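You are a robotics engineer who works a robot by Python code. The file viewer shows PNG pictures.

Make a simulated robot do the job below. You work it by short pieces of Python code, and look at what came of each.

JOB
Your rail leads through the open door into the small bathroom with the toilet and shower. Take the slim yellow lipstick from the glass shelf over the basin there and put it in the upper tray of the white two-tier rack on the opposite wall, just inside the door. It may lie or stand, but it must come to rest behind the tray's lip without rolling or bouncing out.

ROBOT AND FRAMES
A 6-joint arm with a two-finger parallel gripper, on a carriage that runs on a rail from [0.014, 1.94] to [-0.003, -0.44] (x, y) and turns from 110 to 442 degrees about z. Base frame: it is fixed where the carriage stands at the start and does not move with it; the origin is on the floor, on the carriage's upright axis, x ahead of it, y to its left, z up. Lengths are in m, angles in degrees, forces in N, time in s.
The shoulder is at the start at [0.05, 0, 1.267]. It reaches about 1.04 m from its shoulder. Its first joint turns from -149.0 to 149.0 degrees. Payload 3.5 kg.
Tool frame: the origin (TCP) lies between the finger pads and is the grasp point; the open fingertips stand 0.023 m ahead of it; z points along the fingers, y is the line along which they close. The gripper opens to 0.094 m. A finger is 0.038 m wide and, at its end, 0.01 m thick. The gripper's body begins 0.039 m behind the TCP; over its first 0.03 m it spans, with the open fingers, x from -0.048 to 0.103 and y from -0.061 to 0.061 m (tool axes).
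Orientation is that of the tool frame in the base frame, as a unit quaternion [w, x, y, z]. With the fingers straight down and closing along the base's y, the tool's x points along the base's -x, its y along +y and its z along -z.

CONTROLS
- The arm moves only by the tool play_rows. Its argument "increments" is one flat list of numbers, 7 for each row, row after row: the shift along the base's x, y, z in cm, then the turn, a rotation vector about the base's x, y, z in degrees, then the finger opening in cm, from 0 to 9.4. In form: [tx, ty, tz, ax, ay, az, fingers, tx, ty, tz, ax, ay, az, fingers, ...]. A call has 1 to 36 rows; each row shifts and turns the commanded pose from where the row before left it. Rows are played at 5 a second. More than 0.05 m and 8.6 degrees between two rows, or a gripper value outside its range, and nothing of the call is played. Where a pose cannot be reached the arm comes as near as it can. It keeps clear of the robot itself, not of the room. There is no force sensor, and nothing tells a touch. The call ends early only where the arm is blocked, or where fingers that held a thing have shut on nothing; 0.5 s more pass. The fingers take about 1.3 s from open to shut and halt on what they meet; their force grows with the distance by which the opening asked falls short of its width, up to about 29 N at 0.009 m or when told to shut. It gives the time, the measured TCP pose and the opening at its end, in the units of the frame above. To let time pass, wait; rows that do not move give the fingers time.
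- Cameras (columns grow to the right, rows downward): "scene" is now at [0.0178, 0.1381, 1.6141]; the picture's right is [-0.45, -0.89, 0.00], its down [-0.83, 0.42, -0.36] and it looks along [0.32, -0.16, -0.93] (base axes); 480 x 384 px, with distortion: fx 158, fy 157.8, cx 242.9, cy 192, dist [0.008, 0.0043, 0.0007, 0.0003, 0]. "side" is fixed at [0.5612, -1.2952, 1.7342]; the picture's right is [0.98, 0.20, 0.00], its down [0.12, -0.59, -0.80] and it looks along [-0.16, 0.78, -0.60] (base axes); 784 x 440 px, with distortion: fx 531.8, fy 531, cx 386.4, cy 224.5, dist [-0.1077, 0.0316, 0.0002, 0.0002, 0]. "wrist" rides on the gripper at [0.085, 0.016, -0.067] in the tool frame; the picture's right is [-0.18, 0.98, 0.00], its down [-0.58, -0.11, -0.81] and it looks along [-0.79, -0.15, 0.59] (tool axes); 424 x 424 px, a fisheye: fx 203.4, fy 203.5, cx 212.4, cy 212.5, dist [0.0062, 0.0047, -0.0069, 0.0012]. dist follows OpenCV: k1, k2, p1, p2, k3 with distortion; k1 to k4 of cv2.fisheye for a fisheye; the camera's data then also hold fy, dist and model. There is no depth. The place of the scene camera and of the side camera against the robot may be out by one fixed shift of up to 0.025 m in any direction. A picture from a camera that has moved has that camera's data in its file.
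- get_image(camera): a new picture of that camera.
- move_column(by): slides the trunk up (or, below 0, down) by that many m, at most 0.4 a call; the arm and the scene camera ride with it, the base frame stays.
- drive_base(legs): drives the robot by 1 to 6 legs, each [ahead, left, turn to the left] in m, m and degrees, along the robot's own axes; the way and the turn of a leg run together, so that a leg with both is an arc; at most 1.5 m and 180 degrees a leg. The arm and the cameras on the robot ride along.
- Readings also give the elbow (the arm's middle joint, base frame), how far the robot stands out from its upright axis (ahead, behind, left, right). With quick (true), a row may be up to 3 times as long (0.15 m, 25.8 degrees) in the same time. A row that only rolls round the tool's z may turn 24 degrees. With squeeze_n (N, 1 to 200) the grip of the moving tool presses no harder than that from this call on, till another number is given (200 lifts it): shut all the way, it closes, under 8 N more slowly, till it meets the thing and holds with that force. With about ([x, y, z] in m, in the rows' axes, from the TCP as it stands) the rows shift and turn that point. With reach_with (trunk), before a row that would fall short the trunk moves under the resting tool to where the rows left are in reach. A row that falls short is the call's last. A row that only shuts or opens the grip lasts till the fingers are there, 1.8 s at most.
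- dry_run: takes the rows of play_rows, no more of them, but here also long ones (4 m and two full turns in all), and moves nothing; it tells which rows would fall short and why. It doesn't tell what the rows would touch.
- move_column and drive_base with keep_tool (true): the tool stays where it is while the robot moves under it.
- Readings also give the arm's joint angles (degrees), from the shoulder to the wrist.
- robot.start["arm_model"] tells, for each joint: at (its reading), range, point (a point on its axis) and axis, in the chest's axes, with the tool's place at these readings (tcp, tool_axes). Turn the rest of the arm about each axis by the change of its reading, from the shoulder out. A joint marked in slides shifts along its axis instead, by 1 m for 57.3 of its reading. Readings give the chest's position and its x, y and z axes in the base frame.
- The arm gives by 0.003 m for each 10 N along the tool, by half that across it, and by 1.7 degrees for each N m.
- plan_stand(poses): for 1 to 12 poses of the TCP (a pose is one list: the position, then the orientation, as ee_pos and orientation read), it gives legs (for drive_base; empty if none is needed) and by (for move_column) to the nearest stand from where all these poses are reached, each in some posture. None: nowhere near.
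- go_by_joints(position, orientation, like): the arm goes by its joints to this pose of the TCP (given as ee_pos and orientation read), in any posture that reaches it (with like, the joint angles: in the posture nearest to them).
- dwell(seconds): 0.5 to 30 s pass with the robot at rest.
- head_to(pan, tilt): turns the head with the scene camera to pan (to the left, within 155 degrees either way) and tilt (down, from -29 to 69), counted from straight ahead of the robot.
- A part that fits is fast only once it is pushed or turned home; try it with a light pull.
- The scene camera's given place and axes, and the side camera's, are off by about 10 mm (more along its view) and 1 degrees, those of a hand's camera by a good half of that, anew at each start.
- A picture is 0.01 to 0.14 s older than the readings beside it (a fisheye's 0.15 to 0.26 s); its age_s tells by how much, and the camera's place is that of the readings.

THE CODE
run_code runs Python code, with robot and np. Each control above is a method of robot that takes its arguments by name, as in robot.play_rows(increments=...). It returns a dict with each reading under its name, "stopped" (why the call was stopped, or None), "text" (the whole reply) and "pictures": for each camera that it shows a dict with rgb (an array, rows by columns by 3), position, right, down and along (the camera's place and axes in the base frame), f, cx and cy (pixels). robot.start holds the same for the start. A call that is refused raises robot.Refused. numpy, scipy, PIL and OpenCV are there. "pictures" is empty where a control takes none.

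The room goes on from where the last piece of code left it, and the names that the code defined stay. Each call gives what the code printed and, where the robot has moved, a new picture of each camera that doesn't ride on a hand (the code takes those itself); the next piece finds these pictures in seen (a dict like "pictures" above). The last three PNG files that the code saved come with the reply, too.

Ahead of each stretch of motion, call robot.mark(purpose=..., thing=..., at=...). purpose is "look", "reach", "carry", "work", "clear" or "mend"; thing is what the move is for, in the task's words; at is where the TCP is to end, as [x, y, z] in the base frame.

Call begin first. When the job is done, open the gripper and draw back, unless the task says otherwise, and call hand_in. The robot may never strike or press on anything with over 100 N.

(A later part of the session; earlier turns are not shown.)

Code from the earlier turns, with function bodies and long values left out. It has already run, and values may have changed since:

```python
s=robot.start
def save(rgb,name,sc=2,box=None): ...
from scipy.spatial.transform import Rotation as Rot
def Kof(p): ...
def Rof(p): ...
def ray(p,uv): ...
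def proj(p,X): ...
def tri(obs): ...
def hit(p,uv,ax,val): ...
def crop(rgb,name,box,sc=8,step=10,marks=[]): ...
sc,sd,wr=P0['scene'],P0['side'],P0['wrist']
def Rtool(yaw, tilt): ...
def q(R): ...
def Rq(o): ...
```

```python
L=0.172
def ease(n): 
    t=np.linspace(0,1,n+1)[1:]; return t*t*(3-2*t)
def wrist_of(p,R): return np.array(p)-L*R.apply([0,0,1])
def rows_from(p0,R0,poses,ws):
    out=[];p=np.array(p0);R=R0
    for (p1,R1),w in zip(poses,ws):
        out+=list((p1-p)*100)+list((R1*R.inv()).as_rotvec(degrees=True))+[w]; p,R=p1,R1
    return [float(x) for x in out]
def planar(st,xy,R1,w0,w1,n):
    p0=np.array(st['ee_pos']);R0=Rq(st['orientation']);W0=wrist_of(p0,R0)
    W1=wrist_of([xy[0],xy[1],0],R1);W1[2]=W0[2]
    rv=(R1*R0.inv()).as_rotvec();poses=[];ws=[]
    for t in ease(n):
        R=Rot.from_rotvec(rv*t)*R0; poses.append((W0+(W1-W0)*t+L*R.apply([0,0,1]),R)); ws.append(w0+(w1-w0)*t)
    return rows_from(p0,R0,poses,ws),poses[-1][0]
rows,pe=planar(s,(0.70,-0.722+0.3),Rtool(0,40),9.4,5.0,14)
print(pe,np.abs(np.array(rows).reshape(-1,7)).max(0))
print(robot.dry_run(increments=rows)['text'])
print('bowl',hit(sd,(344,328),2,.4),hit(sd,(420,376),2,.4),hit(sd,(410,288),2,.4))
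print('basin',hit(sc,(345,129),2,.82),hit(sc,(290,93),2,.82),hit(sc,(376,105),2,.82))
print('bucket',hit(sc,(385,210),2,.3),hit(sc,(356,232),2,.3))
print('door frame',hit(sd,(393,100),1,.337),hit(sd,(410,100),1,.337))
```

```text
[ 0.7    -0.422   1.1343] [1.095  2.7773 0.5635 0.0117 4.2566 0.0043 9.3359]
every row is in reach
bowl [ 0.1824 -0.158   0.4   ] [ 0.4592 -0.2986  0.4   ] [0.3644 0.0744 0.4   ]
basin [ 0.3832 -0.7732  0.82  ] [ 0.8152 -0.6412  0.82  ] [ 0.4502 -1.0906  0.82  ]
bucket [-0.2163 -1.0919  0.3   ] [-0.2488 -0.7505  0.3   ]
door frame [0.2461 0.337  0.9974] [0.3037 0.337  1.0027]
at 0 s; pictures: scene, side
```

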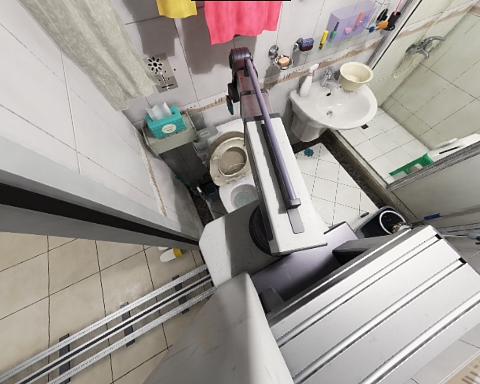

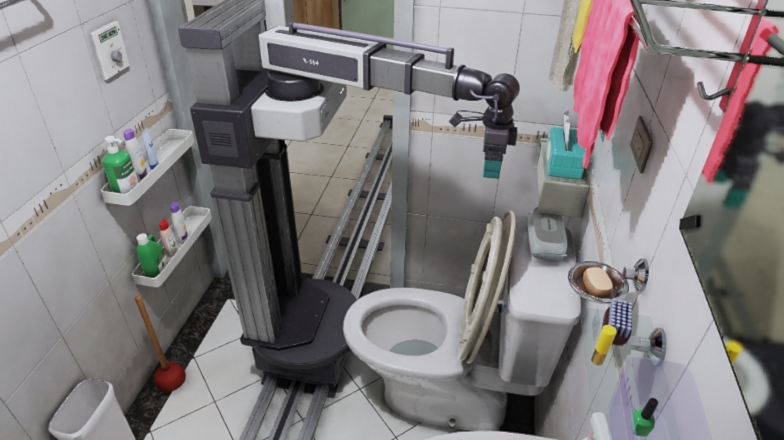

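```python
robot.mark(purpose='reach',thing='slim yellow lipstick',at=[0.777,-0.722,1.134])
r1=robot.drive_base(legs=[[0,-0.28,0]]);print(r1['text'])
w1=robot.get_image(camera='wrist')['pictures']['wrist']
sc1=robot.get_image(camera='scene')['pictures']['scene']
sd1=robot.get_image(camera='side')['pictures']['side']
save(w1['rgb'],'a.png',2)
print(proj(w1,[0.777,-0.722,1.152]),proj(w1,[0.777,-0.722,1.082]),proj(sc1,[0.777,-0.722,1.152]))
```

```text
clock: 2.4
ee_pos: [0.5995, -0.4388, 1.095]
orientation: [0.0, -0.001, 1.0, -0.001]
width: 0.094
joint angles: [16.2, 0.0, 4.9, 5.0, 0.0, -90.0, -16.2]
elbow: [0.5021, -0.4109, 1.2684]
trunk travel left (down, up): [-0.792, 0.178]
robot x, y, heading: [-0.0023, -0.2775, 0.4]
stands out: [0.649, 0.218, 2.431, 0.371]
chest position: [-0.0023, -0.2788, 1.2663]
chest axes: [[1.0, 0.0014, -0.0002], [-0.0014, 1.0, -0.0003], [0.0002, 0.0003, 1.0]]
head pan, tilt: [-26.9, 68.8]
[ 69.411 316.04 ] [ 77.0595 279.3883] [279.0228  45.5324]
at 2 s; pictures: scene, side, a.png
```

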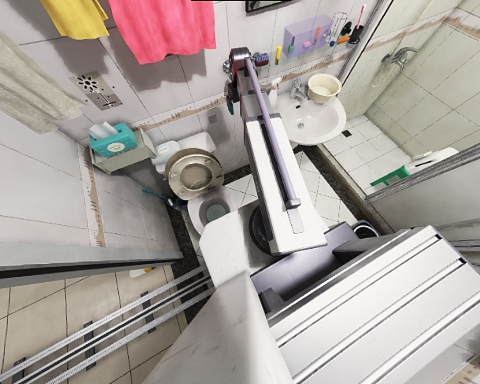

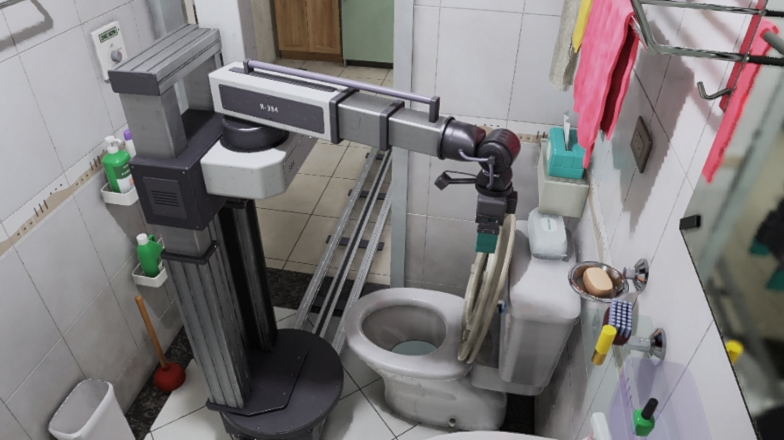

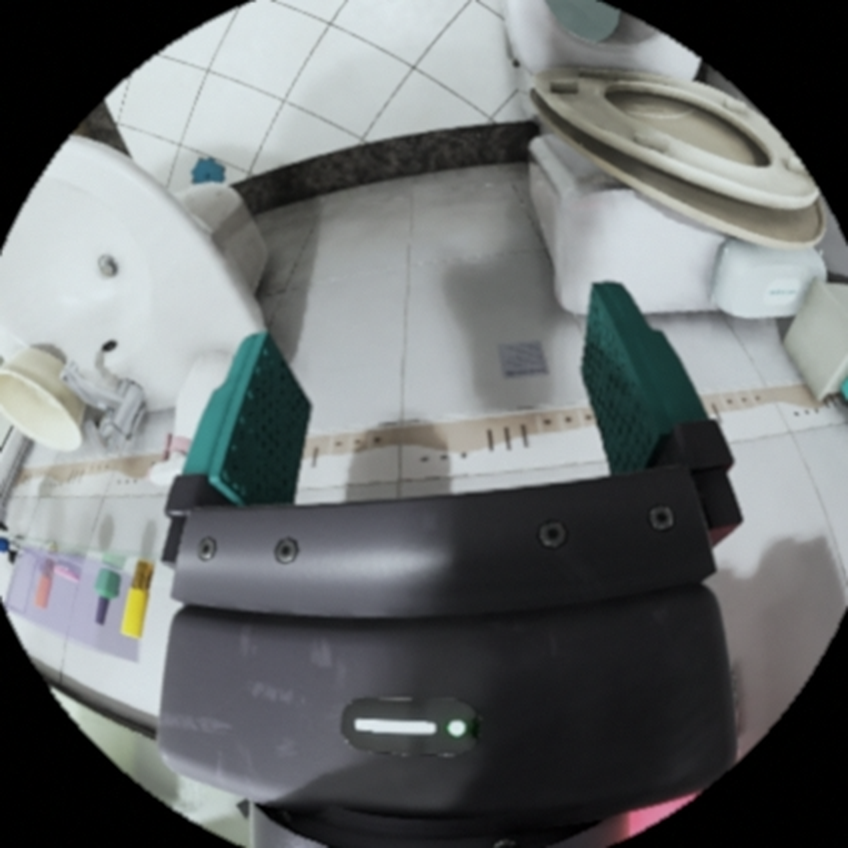

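```python
st=dict(r1)
rows,pe=planar(st,(0.69,-0.722),Rtool(0,40),9.4,5.0,13)
print(pe); d=robot.dry_run(increments=rows)['text'];print(d)
if 'every row' in d:
    r2=robot.play_rows(increments=rows);print(r2['text'])
    w2=robot.get_image(camera='wrist')['pictures']['wrist']
    sd2=robot.get_image(camera='side')['pictures']['side']
    crop(w2['rgb'],'a.png',(0,0,424,424),3,step=20,marks=[proj(w2,[0.777,-0.722,1.152]),proj(w2,[0.777,-0.722,1.082]),proj(w2,r2['ee_pos'])])
    crop(w1['rgb'],'b.png',(30,260,100,340),12)
    crop(sd2['rgb'],'c.png',(440,220,680,440),5)
```

```text
[ 0.69   -0.722   1.1352]
every row is in reach
clock: 5.4
ee_pos: [0.6893, -0.7235, 1.134]
orientation: [0.341, 0.0, 0.94, 0.001]
width: 0.0498
joint angles: [39.9, 0.0, 8.3, 8.4, 28.3, -60.6, -47.5]
elbow: [0.5032, -0.6597, 1.2684]
joints allow a turn about the tool's z of: [220.0, -120.0]
trunk travel left (down, up): [-0.792, 0.178]
robot x, y, heading: [-0.0023, -0.2778, 0.4]
stands out: [0.721, 0.218, 2.431, 0.497]
chest position: [-0.0014, -0.2797, 1.2658]
chest axes: [[1.0, 0.0014, 0.0], [-0.0014, 1.0, 0.0], [0.0, 0.0, 1.0]]
head pan, tilt: [-26.9, 68.8]
at 5 s; pictures: scene, side, a.png, b.png, c.png
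```

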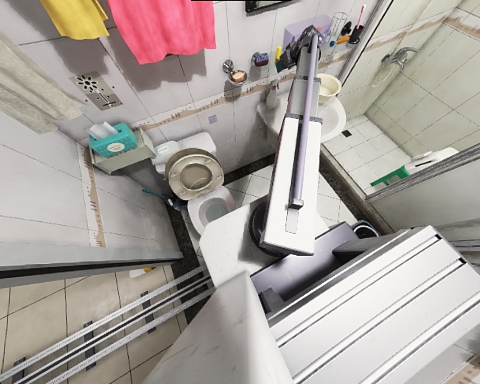

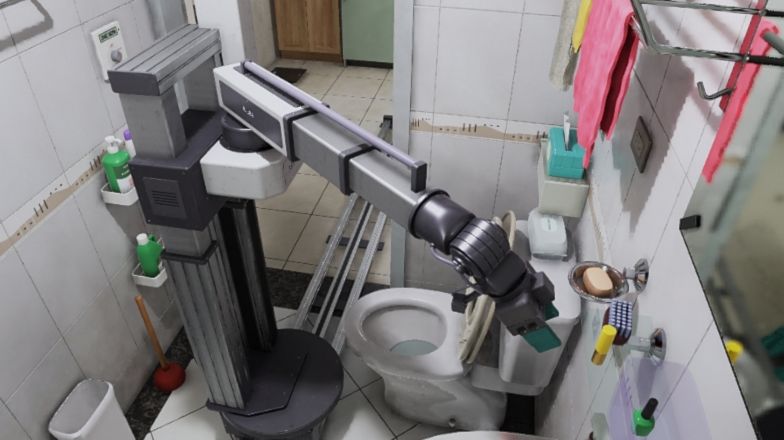

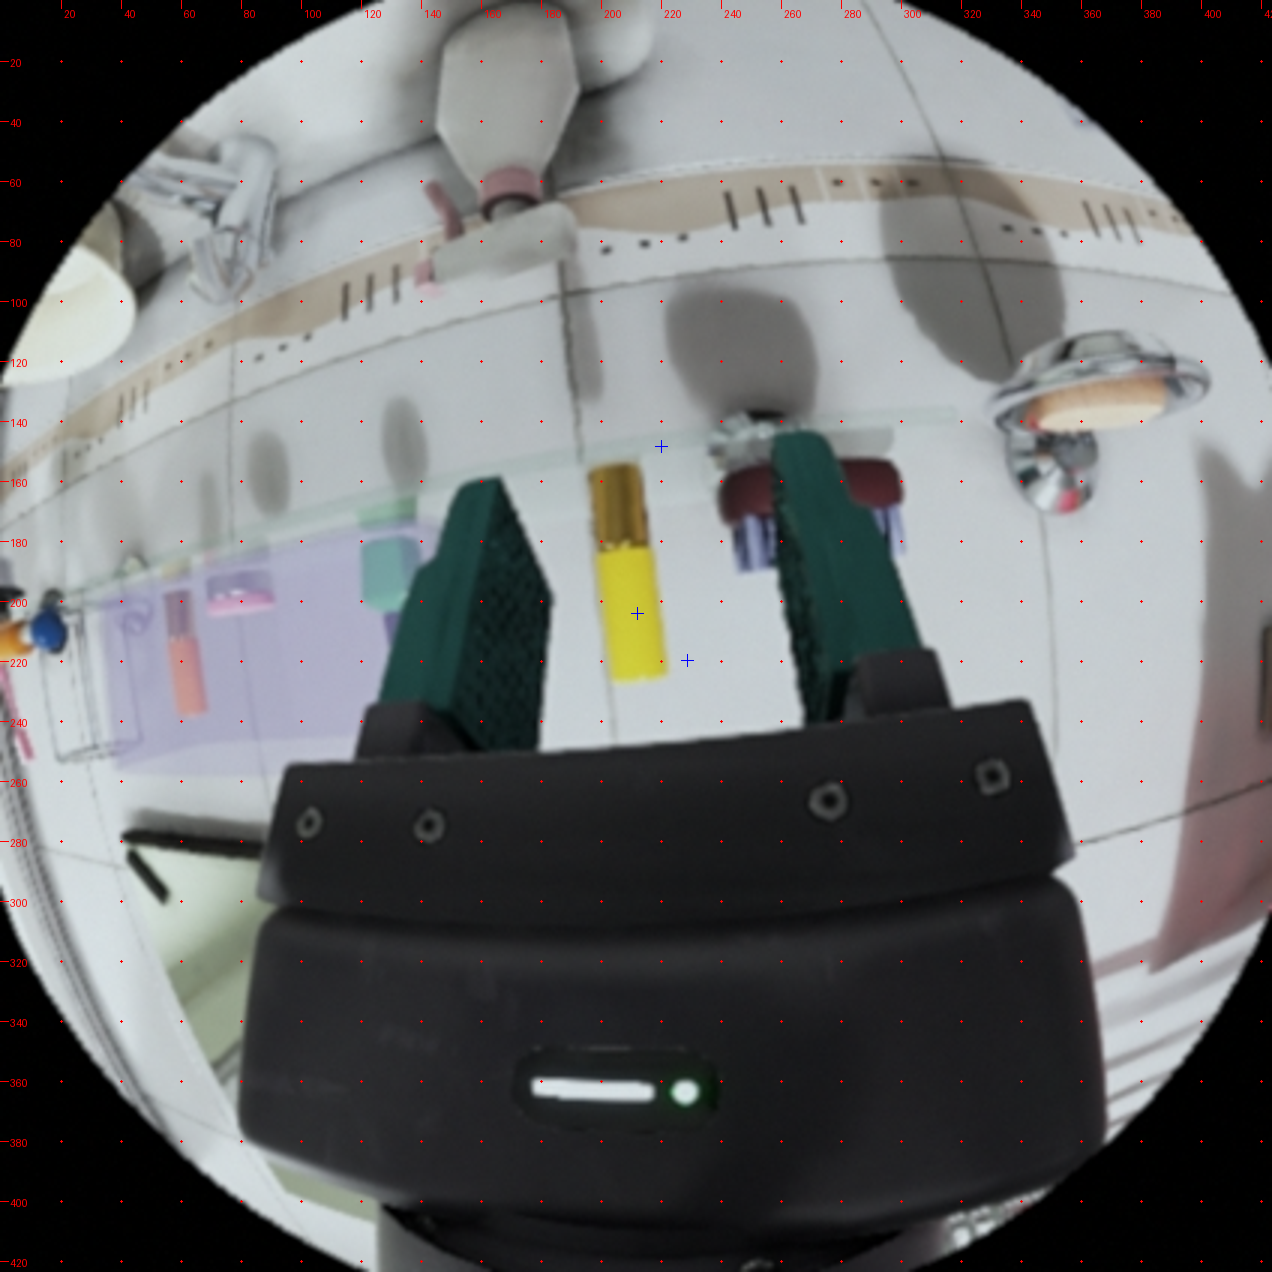

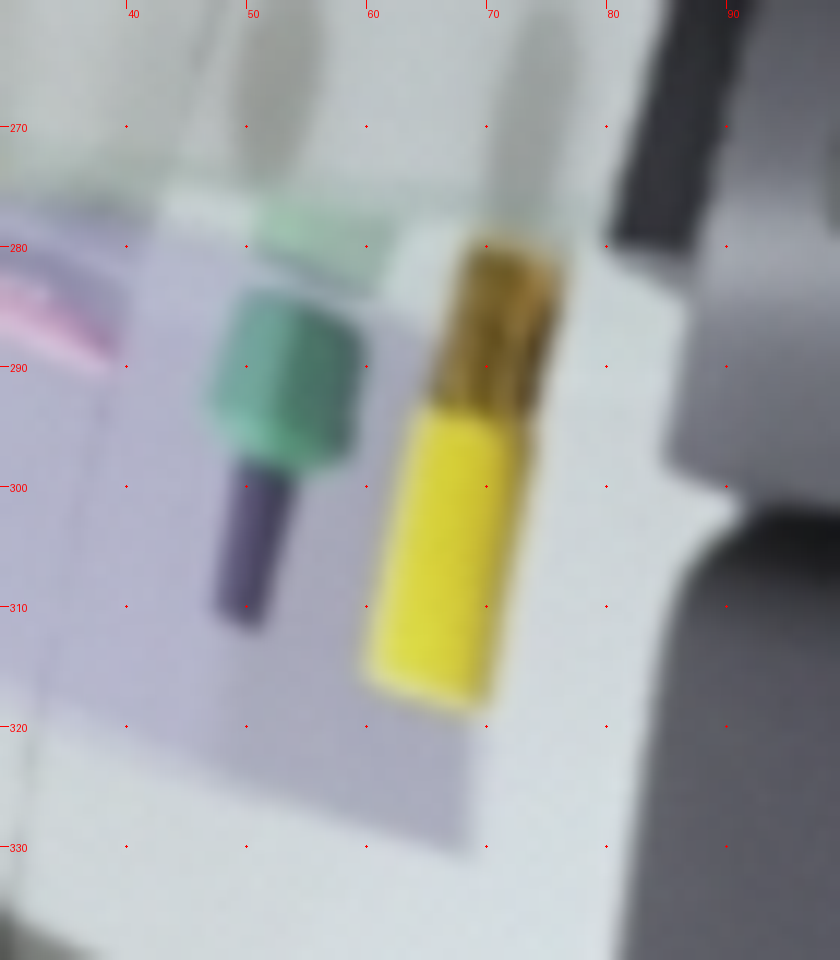

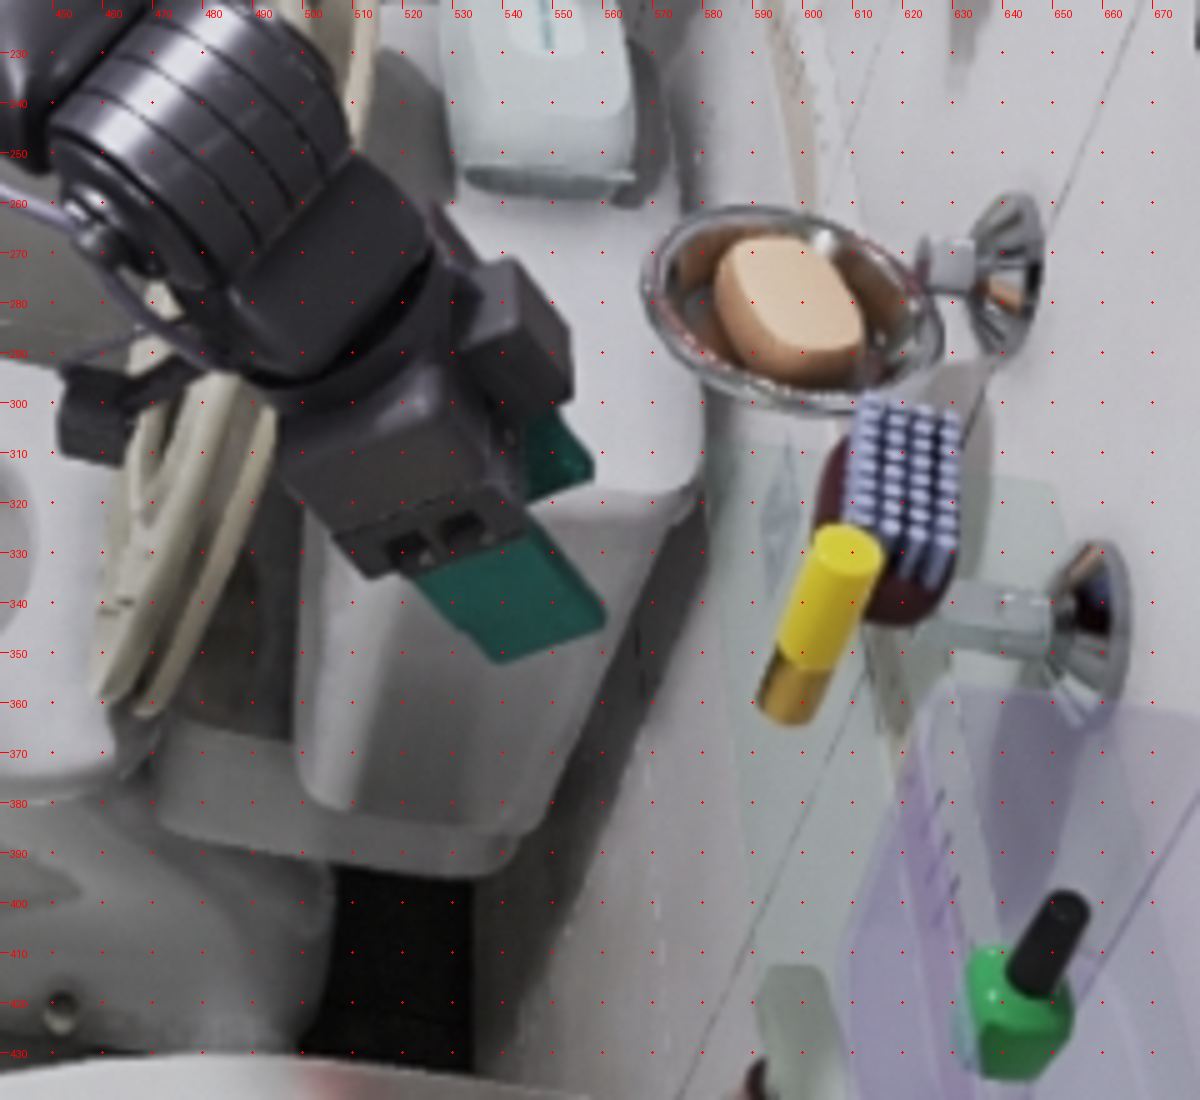

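```python
print('top',tri([(w2,(212.7,225.5)),(w1,(64.8,317.7)),(wr,(6.2,296.3))]))
print('mid',tri([(w2,(207.3,182.3)),(w1,(69.2,294)),(wr,(9.8,280))]))
print('bot',tri([(w2,(204.3,156)),(w1,(72.6,280.7)),(wr,(12.5,271.5))]))
def fingers(st):
    p=np.array(st['ee_pos']);R=Rq(st['orientation']);h=st['width']/2
    return [p+R.apply([a,sg*(h+t),.023]) for sg in(-1,1) for t in(0,.01) for a in(.019,-.019)]
crop(w2['rgb'],'a.png',(130,120,310,260),6,marks=[proj(w2,f) for f in fingers(r2)])
crop(w1['rgb'],'b.png',(100,120,340,260),5,marks=[proj(w1,f) for f in fingers(r1)])
crop(sd2['rgb'],'c.png',(510,290,630,380),9,marks=[proj(sd2,f) for f in fingers(r2)])
print([proj(w2,f).round(1) for f in fingers(r2)])
print([proj(w1,f).round(1) for f in fingers(r1)])
print([proj(sd2,f).round(1) for f in fingers(r2)])
```

```text
top (array([ 0.7844, -0.7399,  1.1574]), [0.0008, 0.0018, 0.0015])
mid (array([ 0.7824, -0.7394,  1.1119]), [0.0014, 0.0014, 0.0009])
bot (array([ 0.7828, -0.7393,  1.0853]), [0.0008, 0.0016, 0.0009])
[array([162.6, 157.1]), array([181.9, 199.2]), array([146.9, 160.4]), array([168.5, 200.9]), array([251.5, 143.3]), array([254.2, 190.4]), array([269.9, 141.5]), array([268.9, 188.8])]
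[array([131.8, 169.1]), array([155. , 206.4]), array([118.6, 172.1]), array([143.3, 208. ]), array([290.4, 145.1]), array([285.5, 190.6]), array([307., 144.]), array([299.1, 189.1])]
[array([543.8, 353.5]), array([566.9, 345.8]), array([543.9, 358.7]), array([567.2, 351. ]), array([543.1, 329. ]), array([565.1, 321. ]), array([543. , 324.3]), array([564.7, 316.3])]
at 5 s; pictures: a.png, b.png, c.png
```

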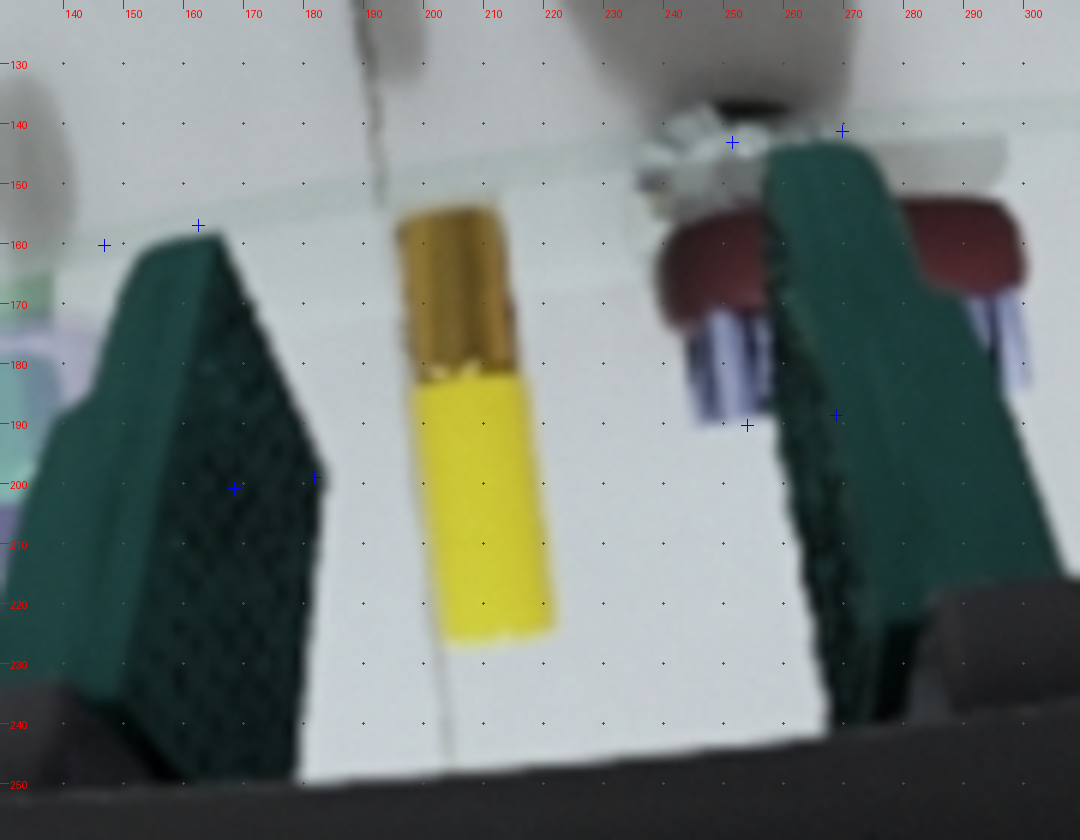

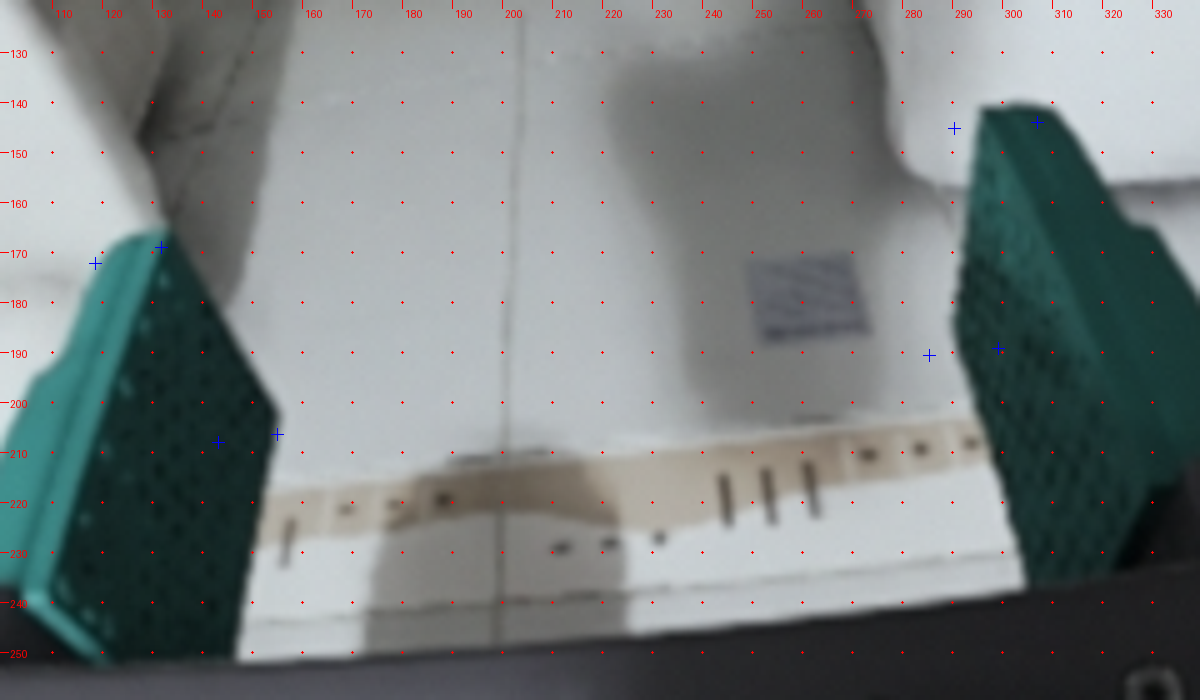

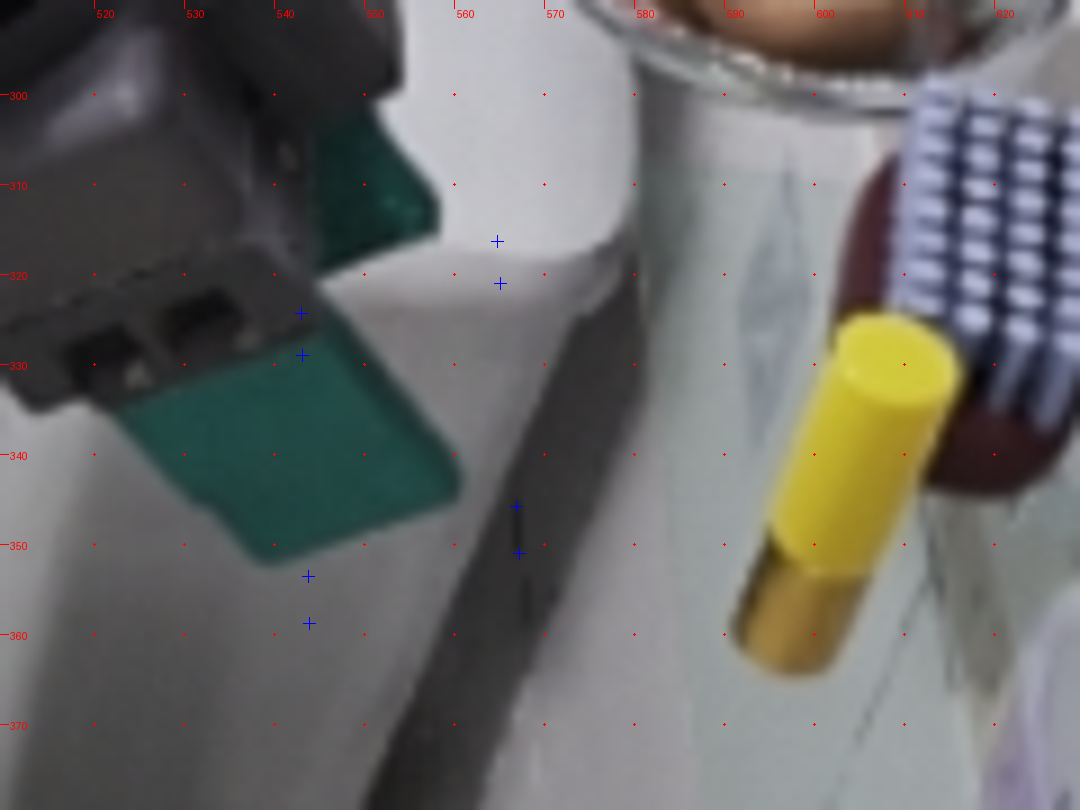

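```python
dw=np.array([-3.8,-0.7]);ds=np.array([6.5,6.0])
print('top',tri([(w2,np.array((212.7,225.5))+dw),(sd,np.array((609,329.3))+ds)]))
print('bot',tri([(w2,np.array((204.3,156))+dw),(sd,np.array((596.8,360))+ds)]))
print('box',tri([(w2,np.array((146,174))+dw),(sd,np.array((607,410))+ds)]), hit(sd,np.array((626,358))+ds,2,1.183))
print('brush',hit(w2,np.array((239,165))+dw,0,.805))
```

```text
top (array([ 0.7824, -0.742 ,  1.1562]), [0.001, 0.001])
bot (array([ 0.7826, -0.7419,  1.0857]), [0.0012, 0.0012])
box (array([ 0.7933, -0.8207,  1.0857]), [0.0068, 0.0068]) [ 0.7888 -0.8134  1.183 ]
brush [ 0.805  -0.7096  1.0952]
at 5 s; pictures: none, as the robot has not moved
```

```python
print('bristles',hit(sd,np.array((629,327))+ds,1,-.708),hit(sd,np.array((609,324))+ds,1,-.708),hit(w2,np.array((245,190))+dw,0,.805))
robot.mark(purpose='reach',thing='slim yellow lipstick',at=[0.781,-0.742,1.137])
rows,pe=planar(r2,(0.781,-0.742),Rtool(0,41.5),5.0,3.7,9)
print(pe); d=robot.dry_run(increments=rows)['text'];print(d)
if 'every row' in d:
    r3=robot.play_rows(increments=rows);print(r3['text'])
    w3=robot.get_image(camera='wrist')['pictures']['wrist']
    sd3=robot.get_image(camera='side')['pictures']['side']
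    crop(w3['rgb'],'a.png',(0,0,424,424),3,step=20,marks=[proj(w3,[0.7825,-0.742,1.1565])-dw,proj(w3,[0.7825,-0.742,1.0855])-dw,proj(w3,r3['ee_pos'])-dw])
    crop(sd3['rgb'],'c.png',(480,220,720,440),5)
```

```text
bristles [ 0.8228 -0.708   1.1329] [ 0.7928 -0.708   1.1335] [ 0.805  -0.7066  1.1234]
[ 0.781  -0.742   1.1372]
every row is in reach
clock: 7.9
ee_pos: [0.7824, -0.7407, 1.1383]
orientation: [0.353, -0.002, 0.936, 0.001]
width: 0.0369
joint angles: [36.7, 0.0, 10.6, 10.7, 27.8, -58.0, -45.0]
elbow: [0.5865, -0.6819, 1.2703]
joints allow a turn about the tool's z of: [210.0, -120.0]
trunk travel left (down, up): [-0.792, 0.178]
robot x, y, heading: [-0.0023, -0.2778, 0.4]
stands out: [0.813, 0.218, 2.431, 0.515]
chest position: [-0.0031, -0.2797, 1.2684]
chest axes: [[1.0, 0.0014, 0.0], [-0.0014, 1.0, 0.0], [0.0, 0.0, 1.0]]
head pan, tilt: [-26.9, 68.8]
at 8 s; pictures: scene, side, a.png, c.png
```

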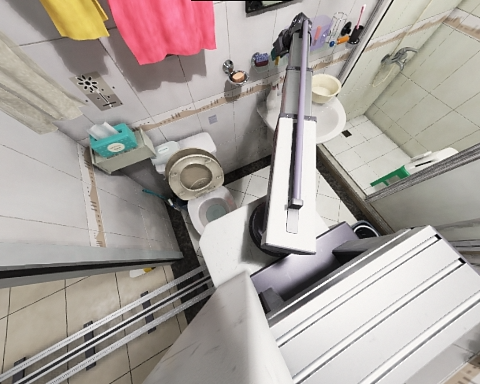

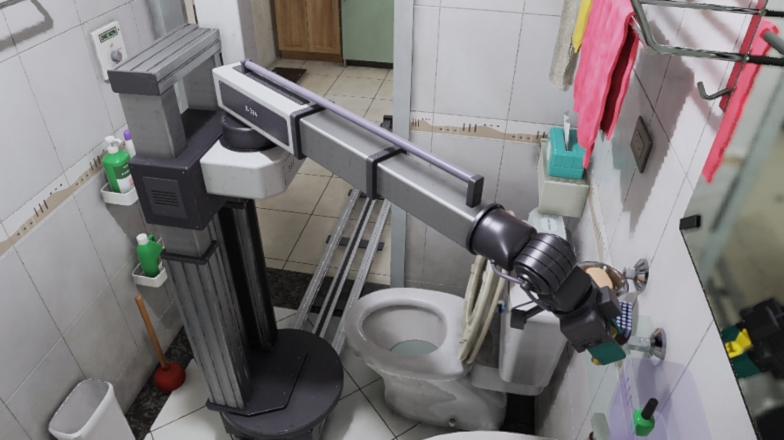

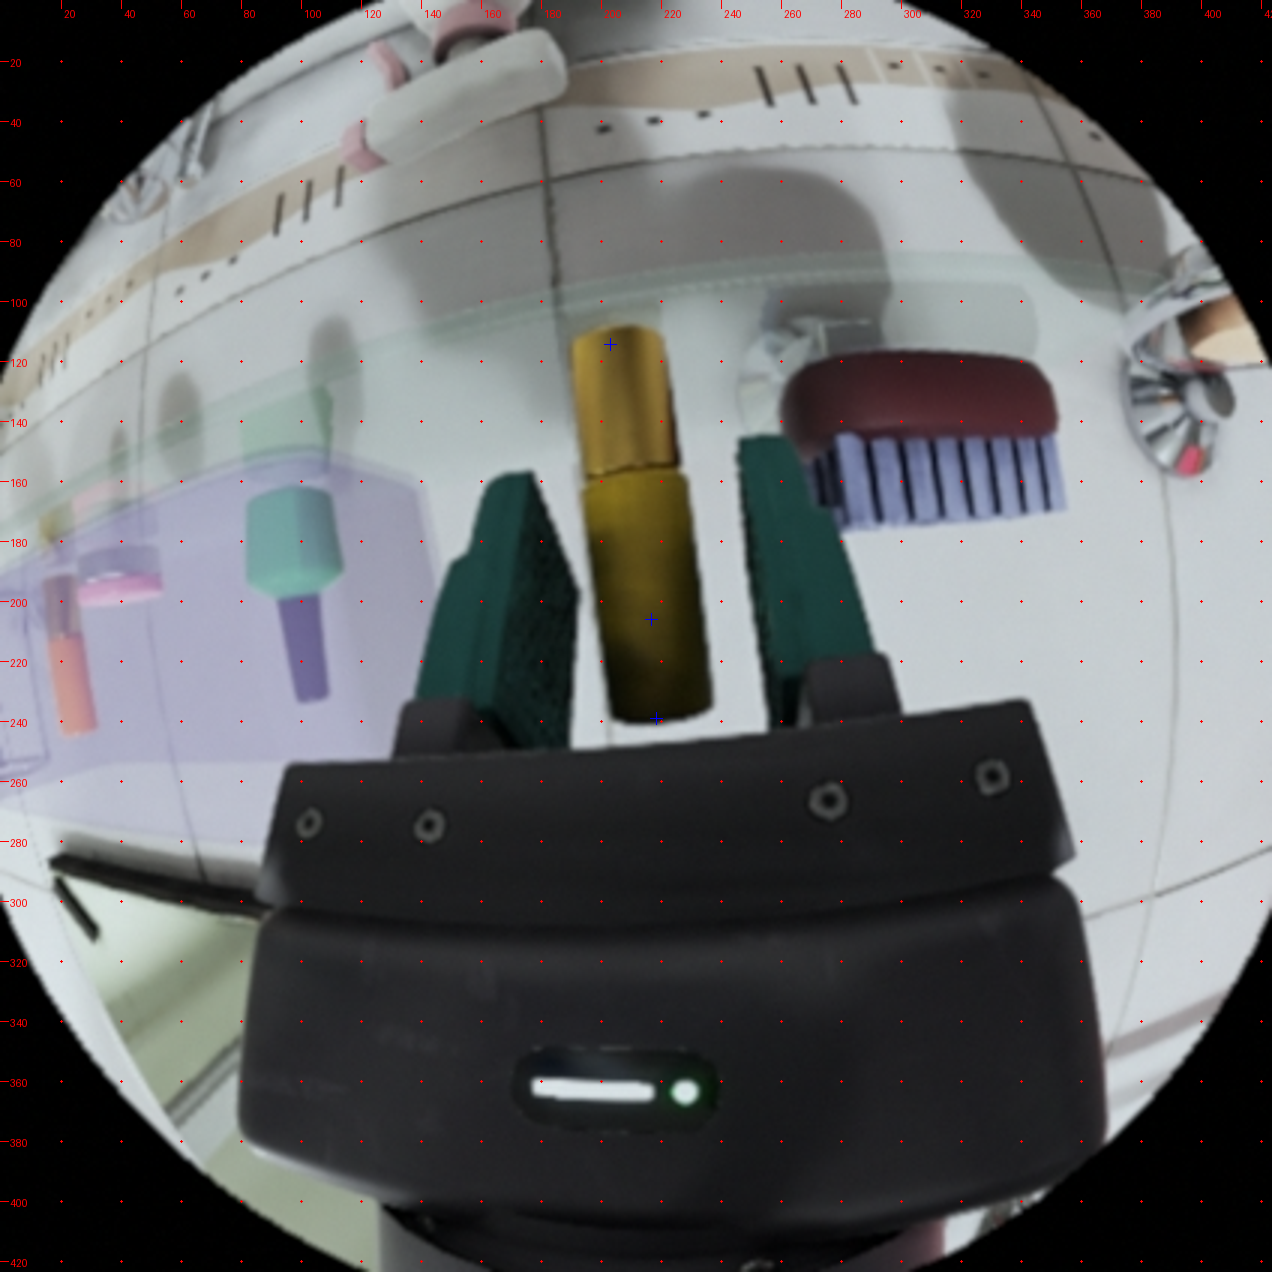

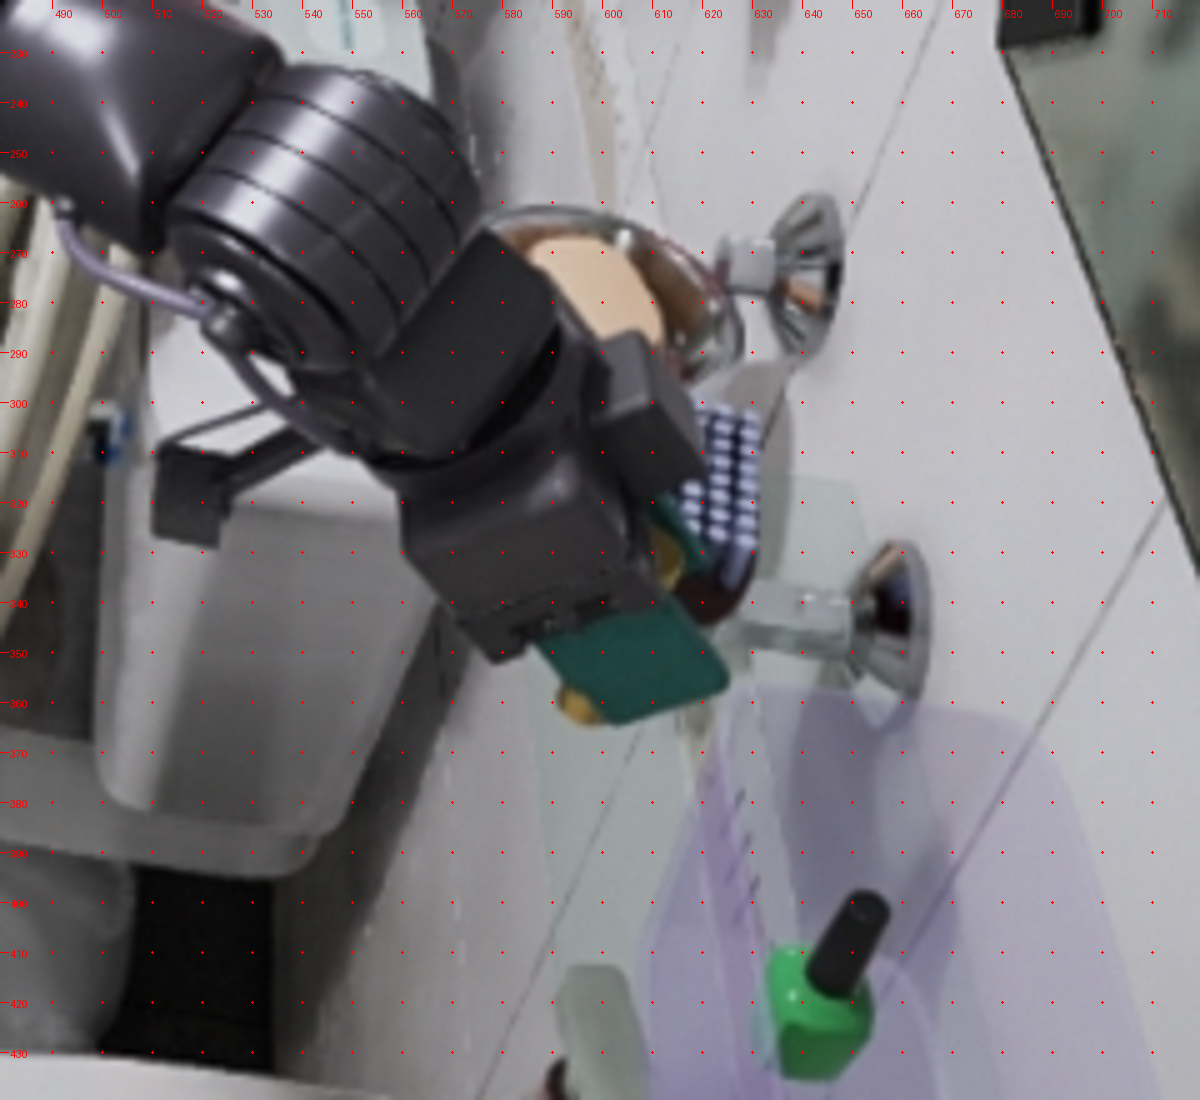

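```python
r4=robot.play_rows(increments=[0,0,0,0,0,0,0],squeeze_n=12);print(r4['text'])
w4=robot.get_image(camera='wrist')['pictures']['wrist']
crop(w4['rgb'],'a.png',(110,70,330,270),5,step=20)
if 0.012<r4['width']<0.023:
    robot.mark(purpose='carry',thing='slim yellow lipstick',at=[-0.56,0.21,0.85])
    r5=robot.move_column(by=0.03);print(r5['text'])
    w5=robot.get_image(camera='wrist')['pictures']['wrist']
    crop(w5['rgb'],'b.png',(110,70,330,270),5,step=20)
```

```text
clock: 9.6
ee_pos: [0.7822, -0.7407, 1.1384]
orientation: [0.353, -0.002, 0.936, 0.001]
width: 0.0197
joint angles: [36.7, 0.0, 10.6, 10.7, 27.8, -58.0, -45.0]
elbow: [0.5865, -0.6775, 1.2672]
joints allow a turn about the tool's z of: [210.0, -120.0]
trunk travel left (down, up): [-0.792, 0.178]
robot x, y, heading: [-0.0023, -0.2778, 0.4]
stands out: [0.813, 0.218, 2.431, 0.515]
chest position: [-0.0031, -0.2797, 1.2684]
chest axes: [[1.0, 0.0014, 0.0], [-0.0014, 1.0, 0.0], [0.0, 0.0, 1.0]]
head pan, tilt: [-26.9, 68.8]
clock: 10.6
ee_pos: [0.7822, -0.7396, 1.1676]
orientation: [0.353, -0.002, 0.936, 0.001]
width: 0.0197
joint angles: [36.7, 0.0, 10.6, 10.7, 27.8, -58.0, -45.0]
elbow: [0.5892, -0.6811, 1.2971]
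trunk travel left (down, up): [-0.822, 0.148]
robot x, y, heading: [-0.0023, -0.2778, 0.4]
stands out: [0.813, 0.218, 2.431, 0.515]
chest position: [-0.0026, -0.2803, 1.2968]
chest axes: [[1.0, 0.0014, -0.0001], [-0.0014, 1.0, 0.0], [0.0001, 0.0, 1.0]]
head pan, tilt: [-26.9, 68.8]
at 11 s; pictures: scene, side, a.png, b.png
```

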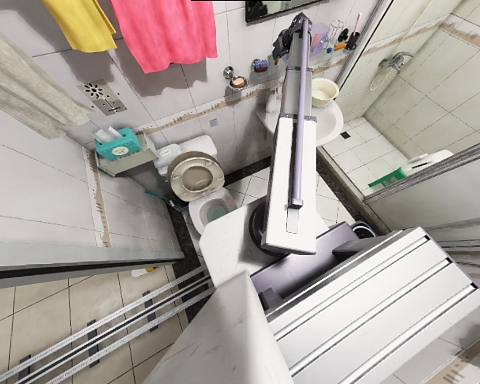

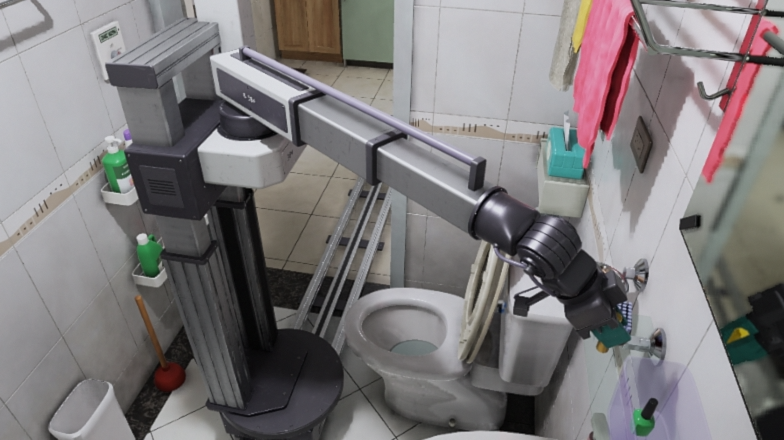

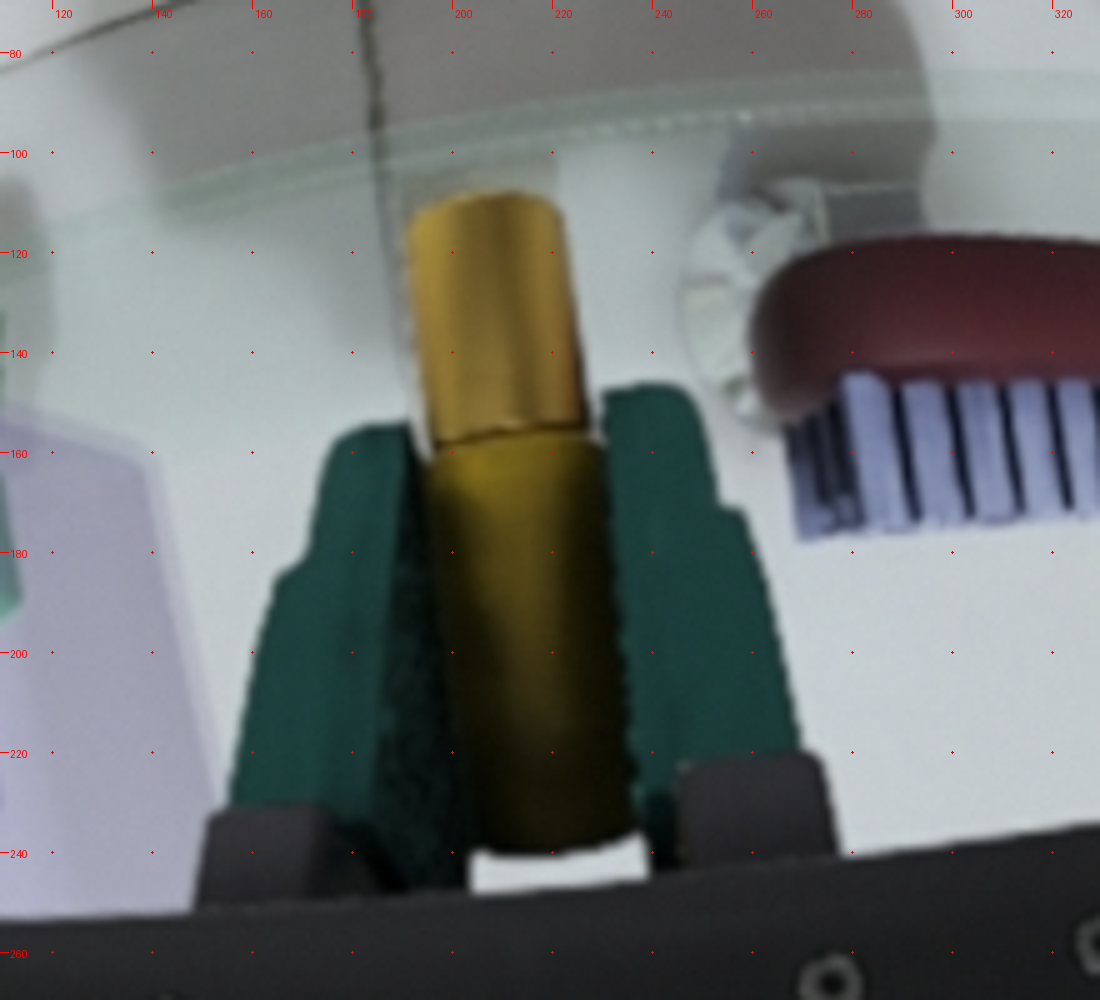

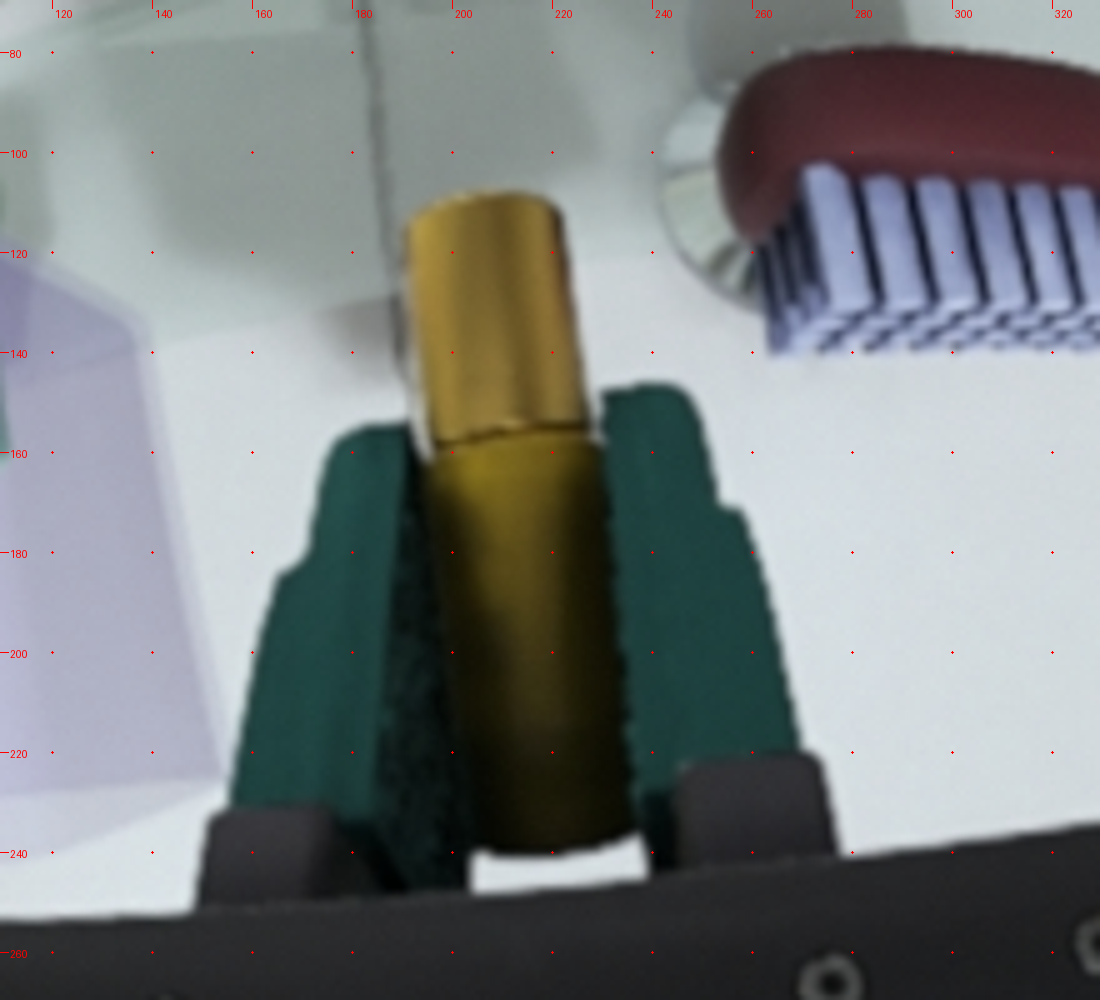

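```python
st=r5
p0=np.array(st['ee_pos']);R0=Rq(st['orientation']);W0=wrist_of(p0,R0)
S=np.array([-0.0023+0.05,-0.2795])
v=W0[:2]-S;ra=np.linalg.norm(v);tha=np.degrees(np.arctan2(v[1],v[0]));print(ra,tha)
sm=lambda t:(lambda u:u*u*(3-2*u))(np.clip(t,0,1))
n=28;poses=[]
for t in np.linspace(0,1,n+1)[1:]:
    r=ra+(0.415-ra)*sm(t/0.55); a=sm((t-0.08)/0.92); th=np.radians(tha+(55-tha)*a)
    R=Rot.from_euler('z',100*sm((t-0.15)/0.85),degrees=True)*R0
    W=np.array([S[0]+r*np.cos(th),S[1]+r*np.sin(th),W0[2]]);poses.append((W+L*R.apply([0,0,1]),R))
rows=rows_from(p0,R0,poses,[0]*n);A=np.array(rows).reshape(-1,7)
print(np.array([p for p,_ in poses])[::2]);print(np.linalg.norm(A[:,:3],axis=1).max(),np.linalg.norm(A[:,3:6],axis=1).max())
print(robot.dry_run(increments=rows)['text'])
```

```text
0.7731459065168651 -36.57190861515898
[[ 0.7787 -0.737   1.1676]
 [ 0.7555 -0.716   1.1676]
 [ 0.731  -0.6575  1.1676]
 [ 0.7053 -0.565   1.1676]
 [ 0.6721 -0.4546  1.1676]
 [ 0.6297 -0.3415  1.1676]
 [ 0.583  -0.2359  1.1676]
 [ 0.5413 -0.1395  1.1676]
 [ 0.5033 -0.0491  1.1676]
 [ 0.4519  0.0289  1.1676]
 [ 0.3938  0.0899  1.1676]
 [ 0.3382  0.1325  1.1676]
 [ 0.294   0.1585  1.1676]
 [ 0.2688  0.1707  1.1676]]
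6.045140416293763 6.2916911697946745
every row is in reach
at 11 s; pictures: scene, side
```

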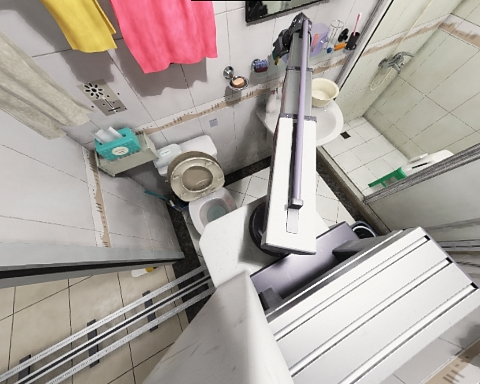

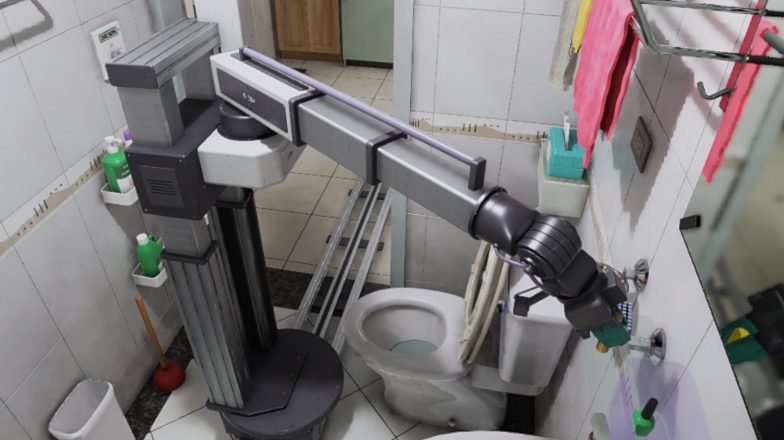

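```python
n=36;poses=[]
for t in np.linspace(0,1,n+1)[1:]:
    r=ra+(0.415-ra)*sm(t/0.5); a=sm((t-0.11)/0.89); th=np.radians(tha+(55-tha)*a)
    R=Rot.from_euler('z',100*sm((t-0.15)/0.85),degrees=True)*R0
    W=np.array([S[0]+r*np.cos(th),S[1]+r*np.sin(th),W0[2]]);poses.append((W+L*R.apply([0,0,1]),R))
rows=rows_from(p0,R0,poses,[0]*n);A=np.array(rows).reshape(-1,7)
print(np.array([p for p,_ in poses])[::3]);mx=np.linalg.norm(A[:,:3],axis=1).max();print(mx)
d=robot.dry_run(increments=rows)['text'];print(d)
if 'every row' in d and mx<5:
    robot.mark(purpose='carry',thing='slim yellow lipstick',at=[-0.56,0.21,0.85])
    r6=robot.play_rows(increments=rows);print(r6['text'])
    w6=robot.get_image(camera='wrist')['pictures']['wrist']
    sc6=robot.get_image(camera='scene')['pictures']['scene']
    sd6=robot.get_image(camera='side')['pictures']['side']
    save(w6['rgb'],'a.png',2);crop(sc6['rgb'],'b.png',(0,0,480,384),3,step=20,marks=[proj(sc6,[0.255,0.325,z]) for z in (0,.4,.8,1.17,1.3)])
    crop(sd6['rgb'],'c.png',(360,20,480,140),8,marks=[proj(sd6,f) for f in fingers(r6)]+[proj(sd6,np.array(r6['ee_pos'])+[0,0,-.053])])
```

```text
[[ 0.7796 -0.7377  1.1676]
 [ 0.7459 -0.7127  1.1676]
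 [ 0.7008 -0.6448  1.1676]
 [ 0.6587 -0.5321  1.1676]
 [ 0.6138 -0.4044  1.1676]
 [ 0.5716 -0.282   1.1676]
 [ 0.5455 -0.1672  1.1676]
 [ 0.5052 -0.0576  1.1676]
 [ 0.4443  0.0355  1.1676]
 [ 0.3754  0.1041  1.1676]
 [ 0.3137  0.1471  1.1676]
 [ 0.2739  0.1683  1.1676]]
4.541995315019855
every row is in reach
clock: 18.1
ee_pos: [0.2648, 0.17, 1.1695]
orientation: [-0.229, 0.716, -0.601, -0.271]
width: 0.0199
joint angles: [-54.9, 0.0, 0.3, 0.4, 32.1, -62.0, -53.3]
elbow: [0.2272, -0.0234, 1.2952]
joints allow a turn about the tool's z of: [220.0, -110.0]
trunk travel left (down, up): [-0.822, 0.148]
robot x, y, heading: [-0.0023, -0.2778, 0.4]
stands out: [0.344, 0.218, 2.431, 0.371]
chest position: [-0.0022, -0.28, 1.298]
chest axes: [[1.0, 0.0014, 0.0], [-0.0014, 1.0, 0.0], [0.0, 0.0, 1.0]]
head pan, tilt: [-26.9, 68.8]
at 18 s; pictures: scene, side, a.png, b.png, c.png
```

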